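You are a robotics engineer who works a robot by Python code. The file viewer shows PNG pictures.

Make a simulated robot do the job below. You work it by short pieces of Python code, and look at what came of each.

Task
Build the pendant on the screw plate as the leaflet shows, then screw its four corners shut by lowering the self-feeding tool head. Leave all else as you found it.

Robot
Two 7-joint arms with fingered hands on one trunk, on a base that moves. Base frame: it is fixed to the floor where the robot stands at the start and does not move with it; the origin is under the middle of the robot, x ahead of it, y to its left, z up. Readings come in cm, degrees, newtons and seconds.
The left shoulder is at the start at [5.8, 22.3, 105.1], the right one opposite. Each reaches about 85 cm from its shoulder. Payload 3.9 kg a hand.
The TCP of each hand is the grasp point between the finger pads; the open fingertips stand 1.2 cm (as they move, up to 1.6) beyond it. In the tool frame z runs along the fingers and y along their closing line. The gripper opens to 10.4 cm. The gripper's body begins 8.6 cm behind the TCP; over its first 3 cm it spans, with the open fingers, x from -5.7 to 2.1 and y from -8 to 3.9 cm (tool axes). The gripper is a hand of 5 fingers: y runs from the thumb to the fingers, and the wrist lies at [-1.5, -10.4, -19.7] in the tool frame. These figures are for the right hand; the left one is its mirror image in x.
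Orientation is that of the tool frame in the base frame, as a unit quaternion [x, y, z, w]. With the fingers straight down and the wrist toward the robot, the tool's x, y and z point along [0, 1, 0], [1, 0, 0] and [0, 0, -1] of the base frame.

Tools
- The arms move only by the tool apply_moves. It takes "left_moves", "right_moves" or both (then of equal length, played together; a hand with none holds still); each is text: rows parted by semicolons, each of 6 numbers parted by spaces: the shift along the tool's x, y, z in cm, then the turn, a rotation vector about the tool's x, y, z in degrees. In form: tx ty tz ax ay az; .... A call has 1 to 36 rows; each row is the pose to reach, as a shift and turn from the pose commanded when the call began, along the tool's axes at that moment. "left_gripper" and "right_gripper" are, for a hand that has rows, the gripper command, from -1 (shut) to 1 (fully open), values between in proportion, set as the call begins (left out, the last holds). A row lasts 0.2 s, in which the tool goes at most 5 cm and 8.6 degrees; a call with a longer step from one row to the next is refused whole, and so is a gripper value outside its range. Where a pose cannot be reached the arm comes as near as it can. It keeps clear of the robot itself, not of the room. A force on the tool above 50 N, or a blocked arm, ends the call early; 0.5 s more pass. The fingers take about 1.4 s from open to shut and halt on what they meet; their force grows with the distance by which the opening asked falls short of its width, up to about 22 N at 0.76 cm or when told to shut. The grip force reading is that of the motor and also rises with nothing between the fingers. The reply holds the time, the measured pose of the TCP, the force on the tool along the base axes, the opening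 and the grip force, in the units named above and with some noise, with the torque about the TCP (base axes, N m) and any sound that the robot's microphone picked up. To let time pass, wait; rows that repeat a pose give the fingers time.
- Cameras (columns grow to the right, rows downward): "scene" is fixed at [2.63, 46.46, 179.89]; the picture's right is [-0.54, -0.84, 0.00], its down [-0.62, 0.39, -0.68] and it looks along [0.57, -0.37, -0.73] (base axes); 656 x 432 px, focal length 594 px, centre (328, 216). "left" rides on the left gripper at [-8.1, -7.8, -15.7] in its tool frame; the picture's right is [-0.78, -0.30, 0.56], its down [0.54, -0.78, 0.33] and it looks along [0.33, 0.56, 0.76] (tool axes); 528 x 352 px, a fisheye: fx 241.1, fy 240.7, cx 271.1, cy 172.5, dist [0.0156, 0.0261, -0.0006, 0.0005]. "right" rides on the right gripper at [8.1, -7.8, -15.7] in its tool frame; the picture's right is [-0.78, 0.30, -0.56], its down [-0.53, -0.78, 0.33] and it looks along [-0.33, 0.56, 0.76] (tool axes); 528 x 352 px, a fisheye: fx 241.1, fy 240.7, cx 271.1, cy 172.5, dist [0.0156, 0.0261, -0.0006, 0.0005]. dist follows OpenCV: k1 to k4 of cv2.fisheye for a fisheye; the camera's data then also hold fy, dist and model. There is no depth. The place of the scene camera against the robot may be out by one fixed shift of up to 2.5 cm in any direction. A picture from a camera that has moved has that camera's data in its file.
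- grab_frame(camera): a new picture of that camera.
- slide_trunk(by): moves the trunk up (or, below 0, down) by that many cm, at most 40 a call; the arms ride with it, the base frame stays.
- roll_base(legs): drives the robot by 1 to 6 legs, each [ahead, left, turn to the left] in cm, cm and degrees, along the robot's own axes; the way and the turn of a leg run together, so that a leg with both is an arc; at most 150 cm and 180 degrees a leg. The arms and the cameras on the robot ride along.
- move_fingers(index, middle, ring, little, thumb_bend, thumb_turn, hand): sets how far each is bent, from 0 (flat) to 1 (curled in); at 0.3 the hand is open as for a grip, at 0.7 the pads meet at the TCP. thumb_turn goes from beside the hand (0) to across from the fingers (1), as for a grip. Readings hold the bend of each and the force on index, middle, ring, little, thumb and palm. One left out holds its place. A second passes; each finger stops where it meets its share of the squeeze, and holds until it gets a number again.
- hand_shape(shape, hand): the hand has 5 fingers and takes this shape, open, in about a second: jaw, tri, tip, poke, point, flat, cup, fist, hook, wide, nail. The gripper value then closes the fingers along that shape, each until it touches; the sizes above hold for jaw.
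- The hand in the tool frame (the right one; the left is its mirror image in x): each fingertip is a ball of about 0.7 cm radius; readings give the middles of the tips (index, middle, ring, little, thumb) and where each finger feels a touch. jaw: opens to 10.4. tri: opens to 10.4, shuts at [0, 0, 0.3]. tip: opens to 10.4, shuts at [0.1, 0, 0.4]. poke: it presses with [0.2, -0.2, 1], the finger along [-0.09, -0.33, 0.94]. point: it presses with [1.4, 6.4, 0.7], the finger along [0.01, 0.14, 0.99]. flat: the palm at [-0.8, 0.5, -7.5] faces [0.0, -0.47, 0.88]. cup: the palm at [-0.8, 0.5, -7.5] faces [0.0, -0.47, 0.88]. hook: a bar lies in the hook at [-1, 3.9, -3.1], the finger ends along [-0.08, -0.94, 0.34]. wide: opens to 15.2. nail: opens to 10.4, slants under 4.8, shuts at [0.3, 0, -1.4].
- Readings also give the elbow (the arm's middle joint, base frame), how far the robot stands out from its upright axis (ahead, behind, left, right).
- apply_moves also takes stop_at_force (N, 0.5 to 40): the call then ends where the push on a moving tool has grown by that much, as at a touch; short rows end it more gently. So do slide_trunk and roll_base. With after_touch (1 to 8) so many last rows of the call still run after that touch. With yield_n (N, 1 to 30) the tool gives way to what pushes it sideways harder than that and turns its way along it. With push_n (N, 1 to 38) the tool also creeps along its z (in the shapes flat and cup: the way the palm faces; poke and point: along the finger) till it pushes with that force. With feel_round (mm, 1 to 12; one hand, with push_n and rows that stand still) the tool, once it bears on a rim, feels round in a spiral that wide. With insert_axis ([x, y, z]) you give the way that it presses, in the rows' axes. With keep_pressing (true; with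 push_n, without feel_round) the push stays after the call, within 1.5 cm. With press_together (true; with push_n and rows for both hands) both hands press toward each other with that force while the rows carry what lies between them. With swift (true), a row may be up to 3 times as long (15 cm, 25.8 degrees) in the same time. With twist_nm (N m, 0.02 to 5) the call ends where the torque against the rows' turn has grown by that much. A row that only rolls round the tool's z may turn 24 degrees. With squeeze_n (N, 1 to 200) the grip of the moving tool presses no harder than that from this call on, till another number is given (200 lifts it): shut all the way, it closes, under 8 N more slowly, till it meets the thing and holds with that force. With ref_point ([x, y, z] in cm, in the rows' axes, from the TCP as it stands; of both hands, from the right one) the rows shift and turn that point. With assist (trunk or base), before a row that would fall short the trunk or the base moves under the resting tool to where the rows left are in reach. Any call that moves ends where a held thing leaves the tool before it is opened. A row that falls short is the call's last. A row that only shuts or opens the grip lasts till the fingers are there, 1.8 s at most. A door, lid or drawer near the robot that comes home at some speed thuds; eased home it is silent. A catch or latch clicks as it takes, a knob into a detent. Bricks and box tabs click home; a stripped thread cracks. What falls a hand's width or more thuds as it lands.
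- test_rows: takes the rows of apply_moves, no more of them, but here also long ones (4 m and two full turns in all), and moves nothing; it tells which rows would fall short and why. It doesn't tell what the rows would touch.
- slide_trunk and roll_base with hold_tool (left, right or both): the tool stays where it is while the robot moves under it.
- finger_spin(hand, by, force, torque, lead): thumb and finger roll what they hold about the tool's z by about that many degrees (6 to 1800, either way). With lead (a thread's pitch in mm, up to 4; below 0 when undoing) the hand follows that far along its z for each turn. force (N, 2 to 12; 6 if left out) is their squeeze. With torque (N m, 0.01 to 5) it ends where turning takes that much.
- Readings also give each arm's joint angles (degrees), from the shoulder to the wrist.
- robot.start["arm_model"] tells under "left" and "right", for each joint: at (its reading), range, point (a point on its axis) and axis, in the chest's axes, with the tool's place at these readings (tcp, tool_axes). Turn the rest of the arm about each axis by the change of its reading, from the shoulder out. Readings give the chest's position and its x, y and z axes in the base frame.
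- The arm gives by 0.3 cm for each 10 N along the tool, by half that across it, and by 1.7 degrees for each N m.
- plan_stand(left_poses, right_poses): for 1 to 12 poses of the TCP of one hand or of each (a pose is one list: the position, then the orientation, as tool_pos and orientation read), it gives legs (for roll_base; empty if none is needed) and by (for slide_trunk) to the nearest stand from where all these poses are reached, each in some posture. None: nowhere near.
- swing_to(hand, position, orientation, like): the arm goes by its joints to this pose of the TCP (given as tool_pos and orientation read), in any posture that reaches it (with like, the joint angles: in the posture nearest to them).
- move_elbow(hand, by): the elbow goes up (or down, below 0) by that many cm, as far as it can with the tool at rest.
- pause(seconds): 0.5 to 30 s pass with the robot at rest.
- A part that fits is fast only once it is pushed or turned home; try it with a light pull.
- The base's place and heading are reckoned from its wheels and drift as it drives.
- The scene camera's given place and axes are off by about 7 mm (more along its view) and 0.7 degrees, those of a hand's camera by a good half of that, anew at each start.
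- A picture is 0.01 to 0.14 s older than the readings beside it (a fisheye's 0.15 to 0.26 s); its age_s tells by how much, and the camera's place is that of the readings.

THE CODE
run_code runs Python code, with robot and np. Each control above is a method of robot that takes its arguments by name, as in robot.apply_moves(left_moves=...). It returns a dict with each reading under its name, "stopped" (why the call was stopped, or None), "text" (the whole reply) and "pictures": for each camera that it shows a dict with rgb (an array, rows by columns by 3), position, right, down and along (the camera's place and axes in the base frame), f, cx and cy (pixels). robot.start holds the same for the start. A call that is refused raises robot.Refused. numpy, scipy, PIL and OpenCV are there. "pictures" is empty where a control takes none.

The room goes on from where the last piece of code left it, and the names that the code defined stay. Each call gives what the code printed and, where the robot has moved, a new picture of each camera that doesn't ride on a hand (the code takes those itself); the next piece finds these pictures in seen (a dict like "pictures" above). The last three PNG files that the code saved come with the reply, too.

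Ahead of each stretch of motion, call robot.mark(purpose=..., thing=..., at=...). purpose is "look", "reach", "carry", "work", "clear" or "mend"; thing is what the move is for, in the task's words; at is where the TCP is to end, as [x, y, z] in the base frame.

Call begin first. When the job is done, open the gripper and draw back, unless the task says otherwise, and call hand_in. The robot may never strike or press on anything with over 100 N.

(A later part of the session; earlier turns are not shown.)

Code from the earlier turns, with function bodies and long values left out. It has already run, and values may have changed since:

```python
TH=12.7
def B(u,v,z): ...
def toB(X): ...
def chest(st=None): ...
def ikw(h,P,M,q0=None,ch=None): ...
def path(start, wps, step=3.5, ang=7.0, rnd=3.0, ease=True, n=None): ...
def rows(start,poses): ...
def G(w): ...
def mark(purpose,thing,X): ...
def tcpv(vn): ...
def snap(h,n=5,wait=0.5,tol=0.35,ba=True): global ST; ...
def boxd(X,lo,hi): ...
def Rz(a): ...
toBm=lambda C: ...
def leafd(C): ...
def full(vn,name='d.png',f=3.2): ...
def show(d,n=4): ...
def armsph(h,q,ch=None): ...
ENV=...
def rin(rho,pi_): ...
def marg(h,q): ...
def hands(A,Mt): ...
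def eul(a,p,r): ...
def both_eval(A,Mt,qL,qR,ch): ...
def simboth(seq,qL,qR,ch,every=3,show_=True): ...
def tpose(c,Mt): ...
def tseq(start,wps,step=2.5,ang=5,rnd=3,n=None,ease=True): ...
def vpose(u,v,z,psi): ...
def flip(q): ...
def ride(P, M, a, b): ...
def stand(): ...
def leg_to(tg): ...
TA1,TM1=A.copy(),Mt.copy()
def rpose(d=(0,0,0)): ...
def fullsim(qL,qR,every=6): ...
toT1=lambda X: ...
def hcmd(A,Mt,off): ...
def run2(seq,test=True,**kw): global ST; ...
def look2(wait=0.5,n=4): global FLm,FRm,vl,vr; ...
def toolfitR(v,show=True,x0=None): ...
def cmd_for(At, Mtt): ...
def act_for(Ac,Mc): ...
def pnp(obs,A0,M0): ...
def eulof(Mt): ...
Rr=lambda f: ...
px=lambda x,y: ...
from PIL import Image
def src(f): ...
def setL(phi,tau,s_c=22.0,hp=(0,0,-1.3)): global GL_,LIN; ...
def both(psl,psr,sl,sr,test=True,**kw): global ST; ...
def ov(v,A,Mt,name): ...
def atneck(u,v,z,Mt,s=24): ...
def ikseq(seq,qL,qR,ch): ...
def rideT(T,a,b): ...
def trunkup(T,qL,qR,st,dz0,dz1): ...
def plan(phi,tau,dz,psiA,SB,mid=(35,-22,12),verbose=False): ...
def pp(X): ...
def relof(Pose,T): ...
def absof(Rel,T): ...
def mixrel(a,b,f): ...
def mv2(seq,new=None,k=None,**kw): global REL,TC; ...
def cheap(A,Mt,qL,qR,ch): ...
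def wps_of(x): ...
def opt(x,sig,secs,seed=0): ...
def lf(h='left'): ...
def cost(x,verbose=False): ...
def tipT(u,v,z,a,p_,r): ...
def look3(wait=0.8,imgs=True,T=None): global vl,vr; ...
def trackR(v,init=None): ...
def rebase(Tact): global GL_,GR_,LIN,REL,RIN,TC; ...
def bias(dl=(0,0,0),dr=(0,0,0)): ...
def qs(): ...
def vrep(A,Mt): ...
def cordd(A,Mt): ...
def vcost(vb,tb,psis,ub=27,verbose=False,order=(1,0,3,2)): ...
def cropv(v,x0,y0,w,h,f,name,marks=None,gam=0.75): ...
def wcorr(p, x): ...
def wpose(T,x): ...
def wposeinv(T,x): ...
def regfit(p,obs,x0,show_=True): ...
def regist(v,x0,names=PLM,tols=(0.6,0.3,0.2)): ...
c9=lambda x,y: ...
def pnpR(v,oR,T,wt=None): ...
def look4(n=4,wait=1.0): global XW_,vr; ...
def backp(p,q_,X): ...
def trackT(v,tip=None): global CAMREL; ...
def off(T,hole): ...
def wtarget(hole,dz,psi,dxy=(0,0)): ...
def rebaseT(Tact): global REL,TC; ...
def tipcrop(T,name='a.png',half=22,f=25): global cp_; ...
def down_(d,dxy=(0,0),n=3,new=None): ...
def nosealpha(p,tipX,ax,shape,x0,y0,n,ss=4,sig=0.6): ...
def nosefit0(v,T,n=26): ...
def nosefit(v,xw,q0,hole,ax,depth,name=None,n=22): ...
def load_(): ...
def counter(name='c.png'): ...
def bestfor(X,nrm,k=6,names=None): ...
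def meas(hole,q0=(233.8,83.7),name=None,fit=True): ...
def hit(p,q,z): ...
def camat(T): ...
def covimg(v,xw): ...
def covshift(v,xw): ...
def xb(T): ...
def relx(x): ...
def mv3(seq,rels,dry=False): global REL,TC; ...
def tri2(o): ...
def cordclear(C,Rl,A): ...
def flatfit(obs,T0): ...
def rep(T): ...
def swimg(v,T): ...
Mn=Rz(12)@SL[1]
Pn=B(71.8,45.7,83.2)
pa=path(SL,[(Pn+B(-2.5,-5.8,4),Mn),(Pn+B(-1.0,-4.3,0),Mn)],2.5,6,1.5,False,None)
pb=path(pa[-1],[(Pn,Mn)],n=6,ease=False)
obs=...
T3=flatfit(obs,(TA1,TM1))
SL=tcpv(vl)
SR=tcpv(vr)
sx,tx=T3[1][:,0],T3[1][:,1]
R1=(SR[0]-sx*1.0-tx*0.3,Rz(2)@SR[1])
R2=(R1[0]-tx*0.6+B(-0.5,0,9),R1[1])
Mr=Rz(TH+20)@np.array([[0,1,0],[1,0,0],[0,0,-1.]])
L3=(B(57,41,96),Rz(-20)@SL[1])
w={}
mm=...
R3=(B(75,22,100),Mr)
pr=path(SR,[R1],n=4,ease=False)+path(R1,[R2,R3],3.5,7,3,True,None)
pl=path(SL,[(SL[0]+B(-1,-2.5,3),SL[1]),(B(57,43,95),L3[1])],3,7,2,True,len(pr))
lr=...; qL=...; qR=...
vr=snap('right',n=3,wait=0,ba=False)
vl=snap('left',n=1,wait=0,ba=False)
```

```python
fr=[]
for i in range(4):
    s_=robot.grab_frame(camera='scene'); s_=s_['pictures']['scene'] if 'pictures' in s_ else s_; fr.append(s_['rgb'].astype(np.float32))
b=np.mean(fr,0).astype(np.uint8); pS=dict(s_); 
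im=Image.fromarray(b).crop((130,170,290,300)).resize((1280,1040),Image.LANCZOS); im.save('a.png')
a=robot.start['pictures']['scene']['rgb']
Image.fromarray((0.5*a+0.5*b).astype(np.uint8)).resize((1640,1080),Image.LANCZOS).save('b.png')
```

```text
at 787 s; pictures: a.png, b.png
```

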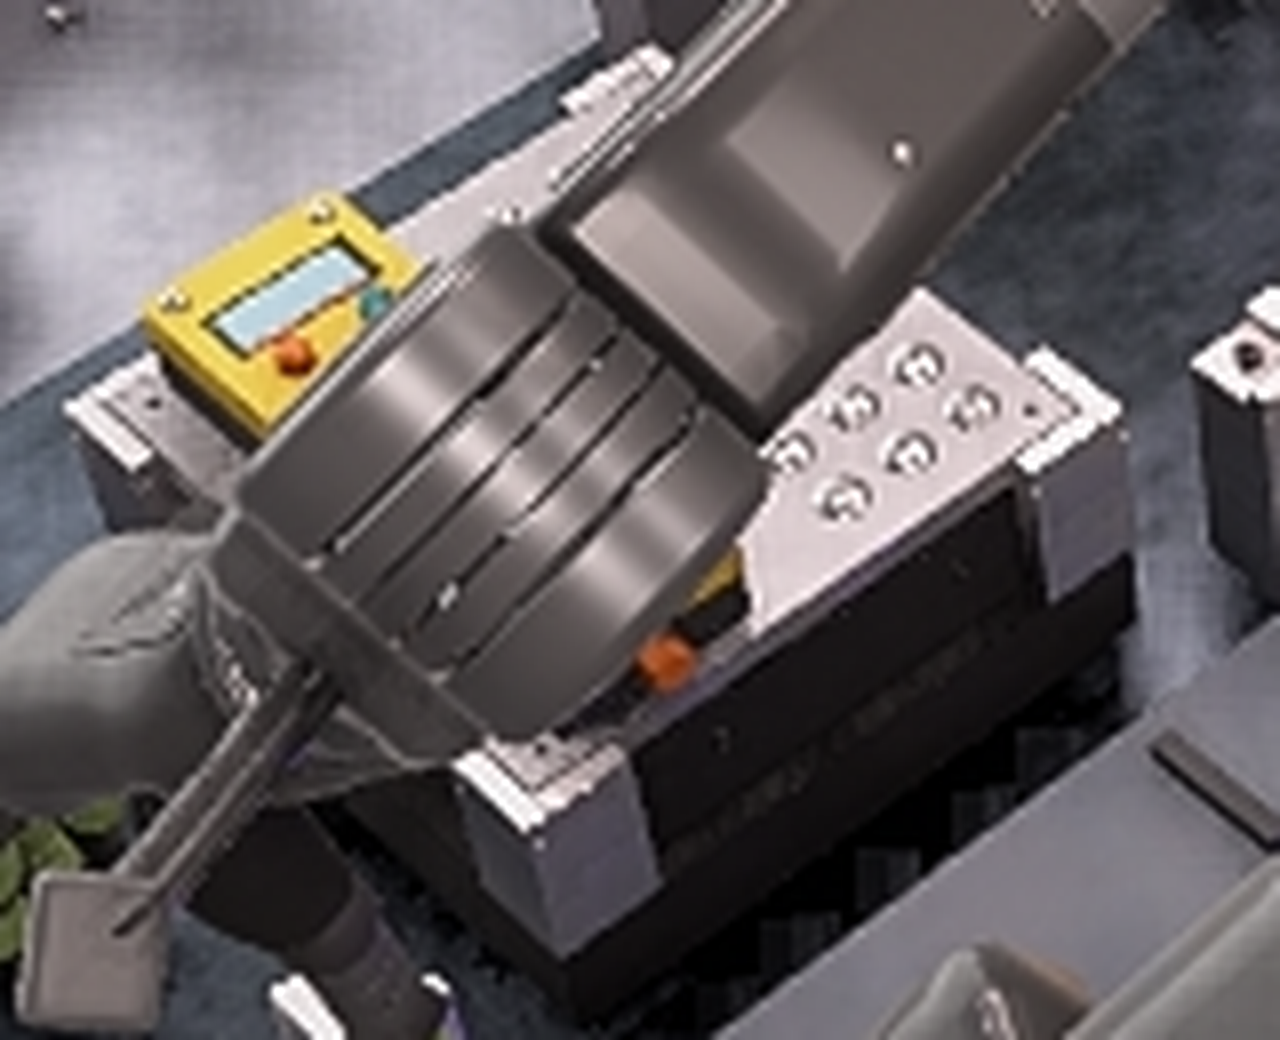

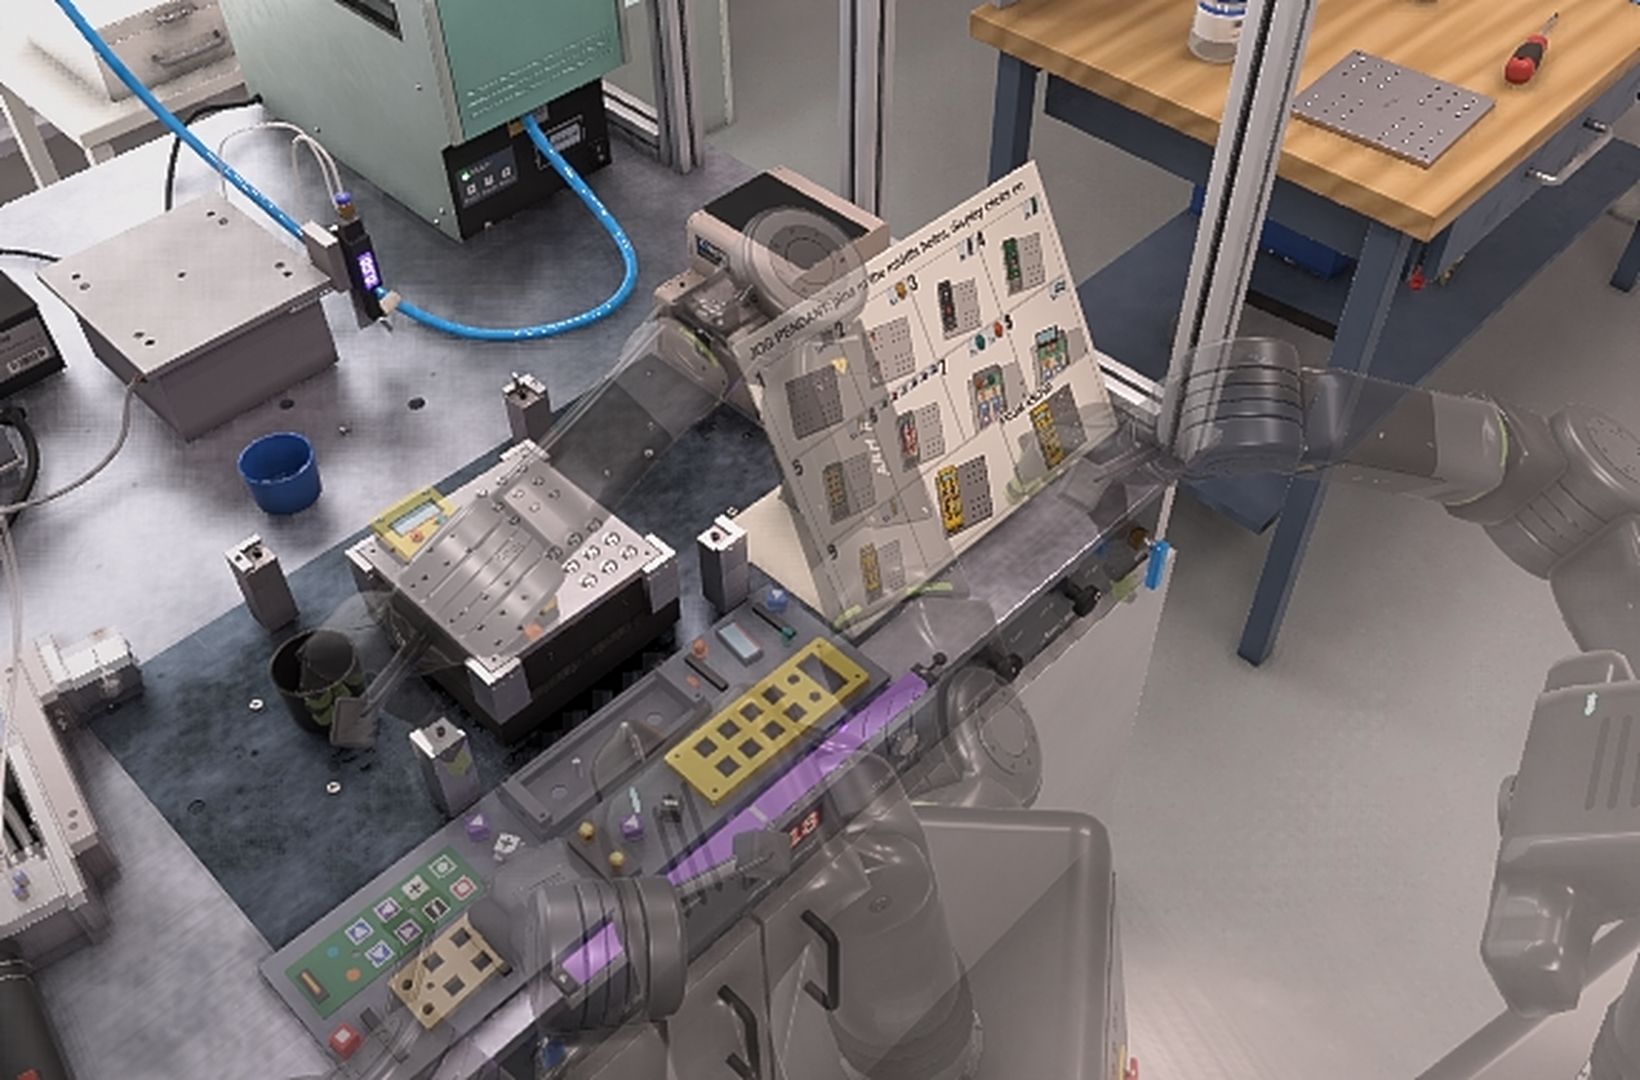

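Request:
hand_in()

```text
Handed in.
```

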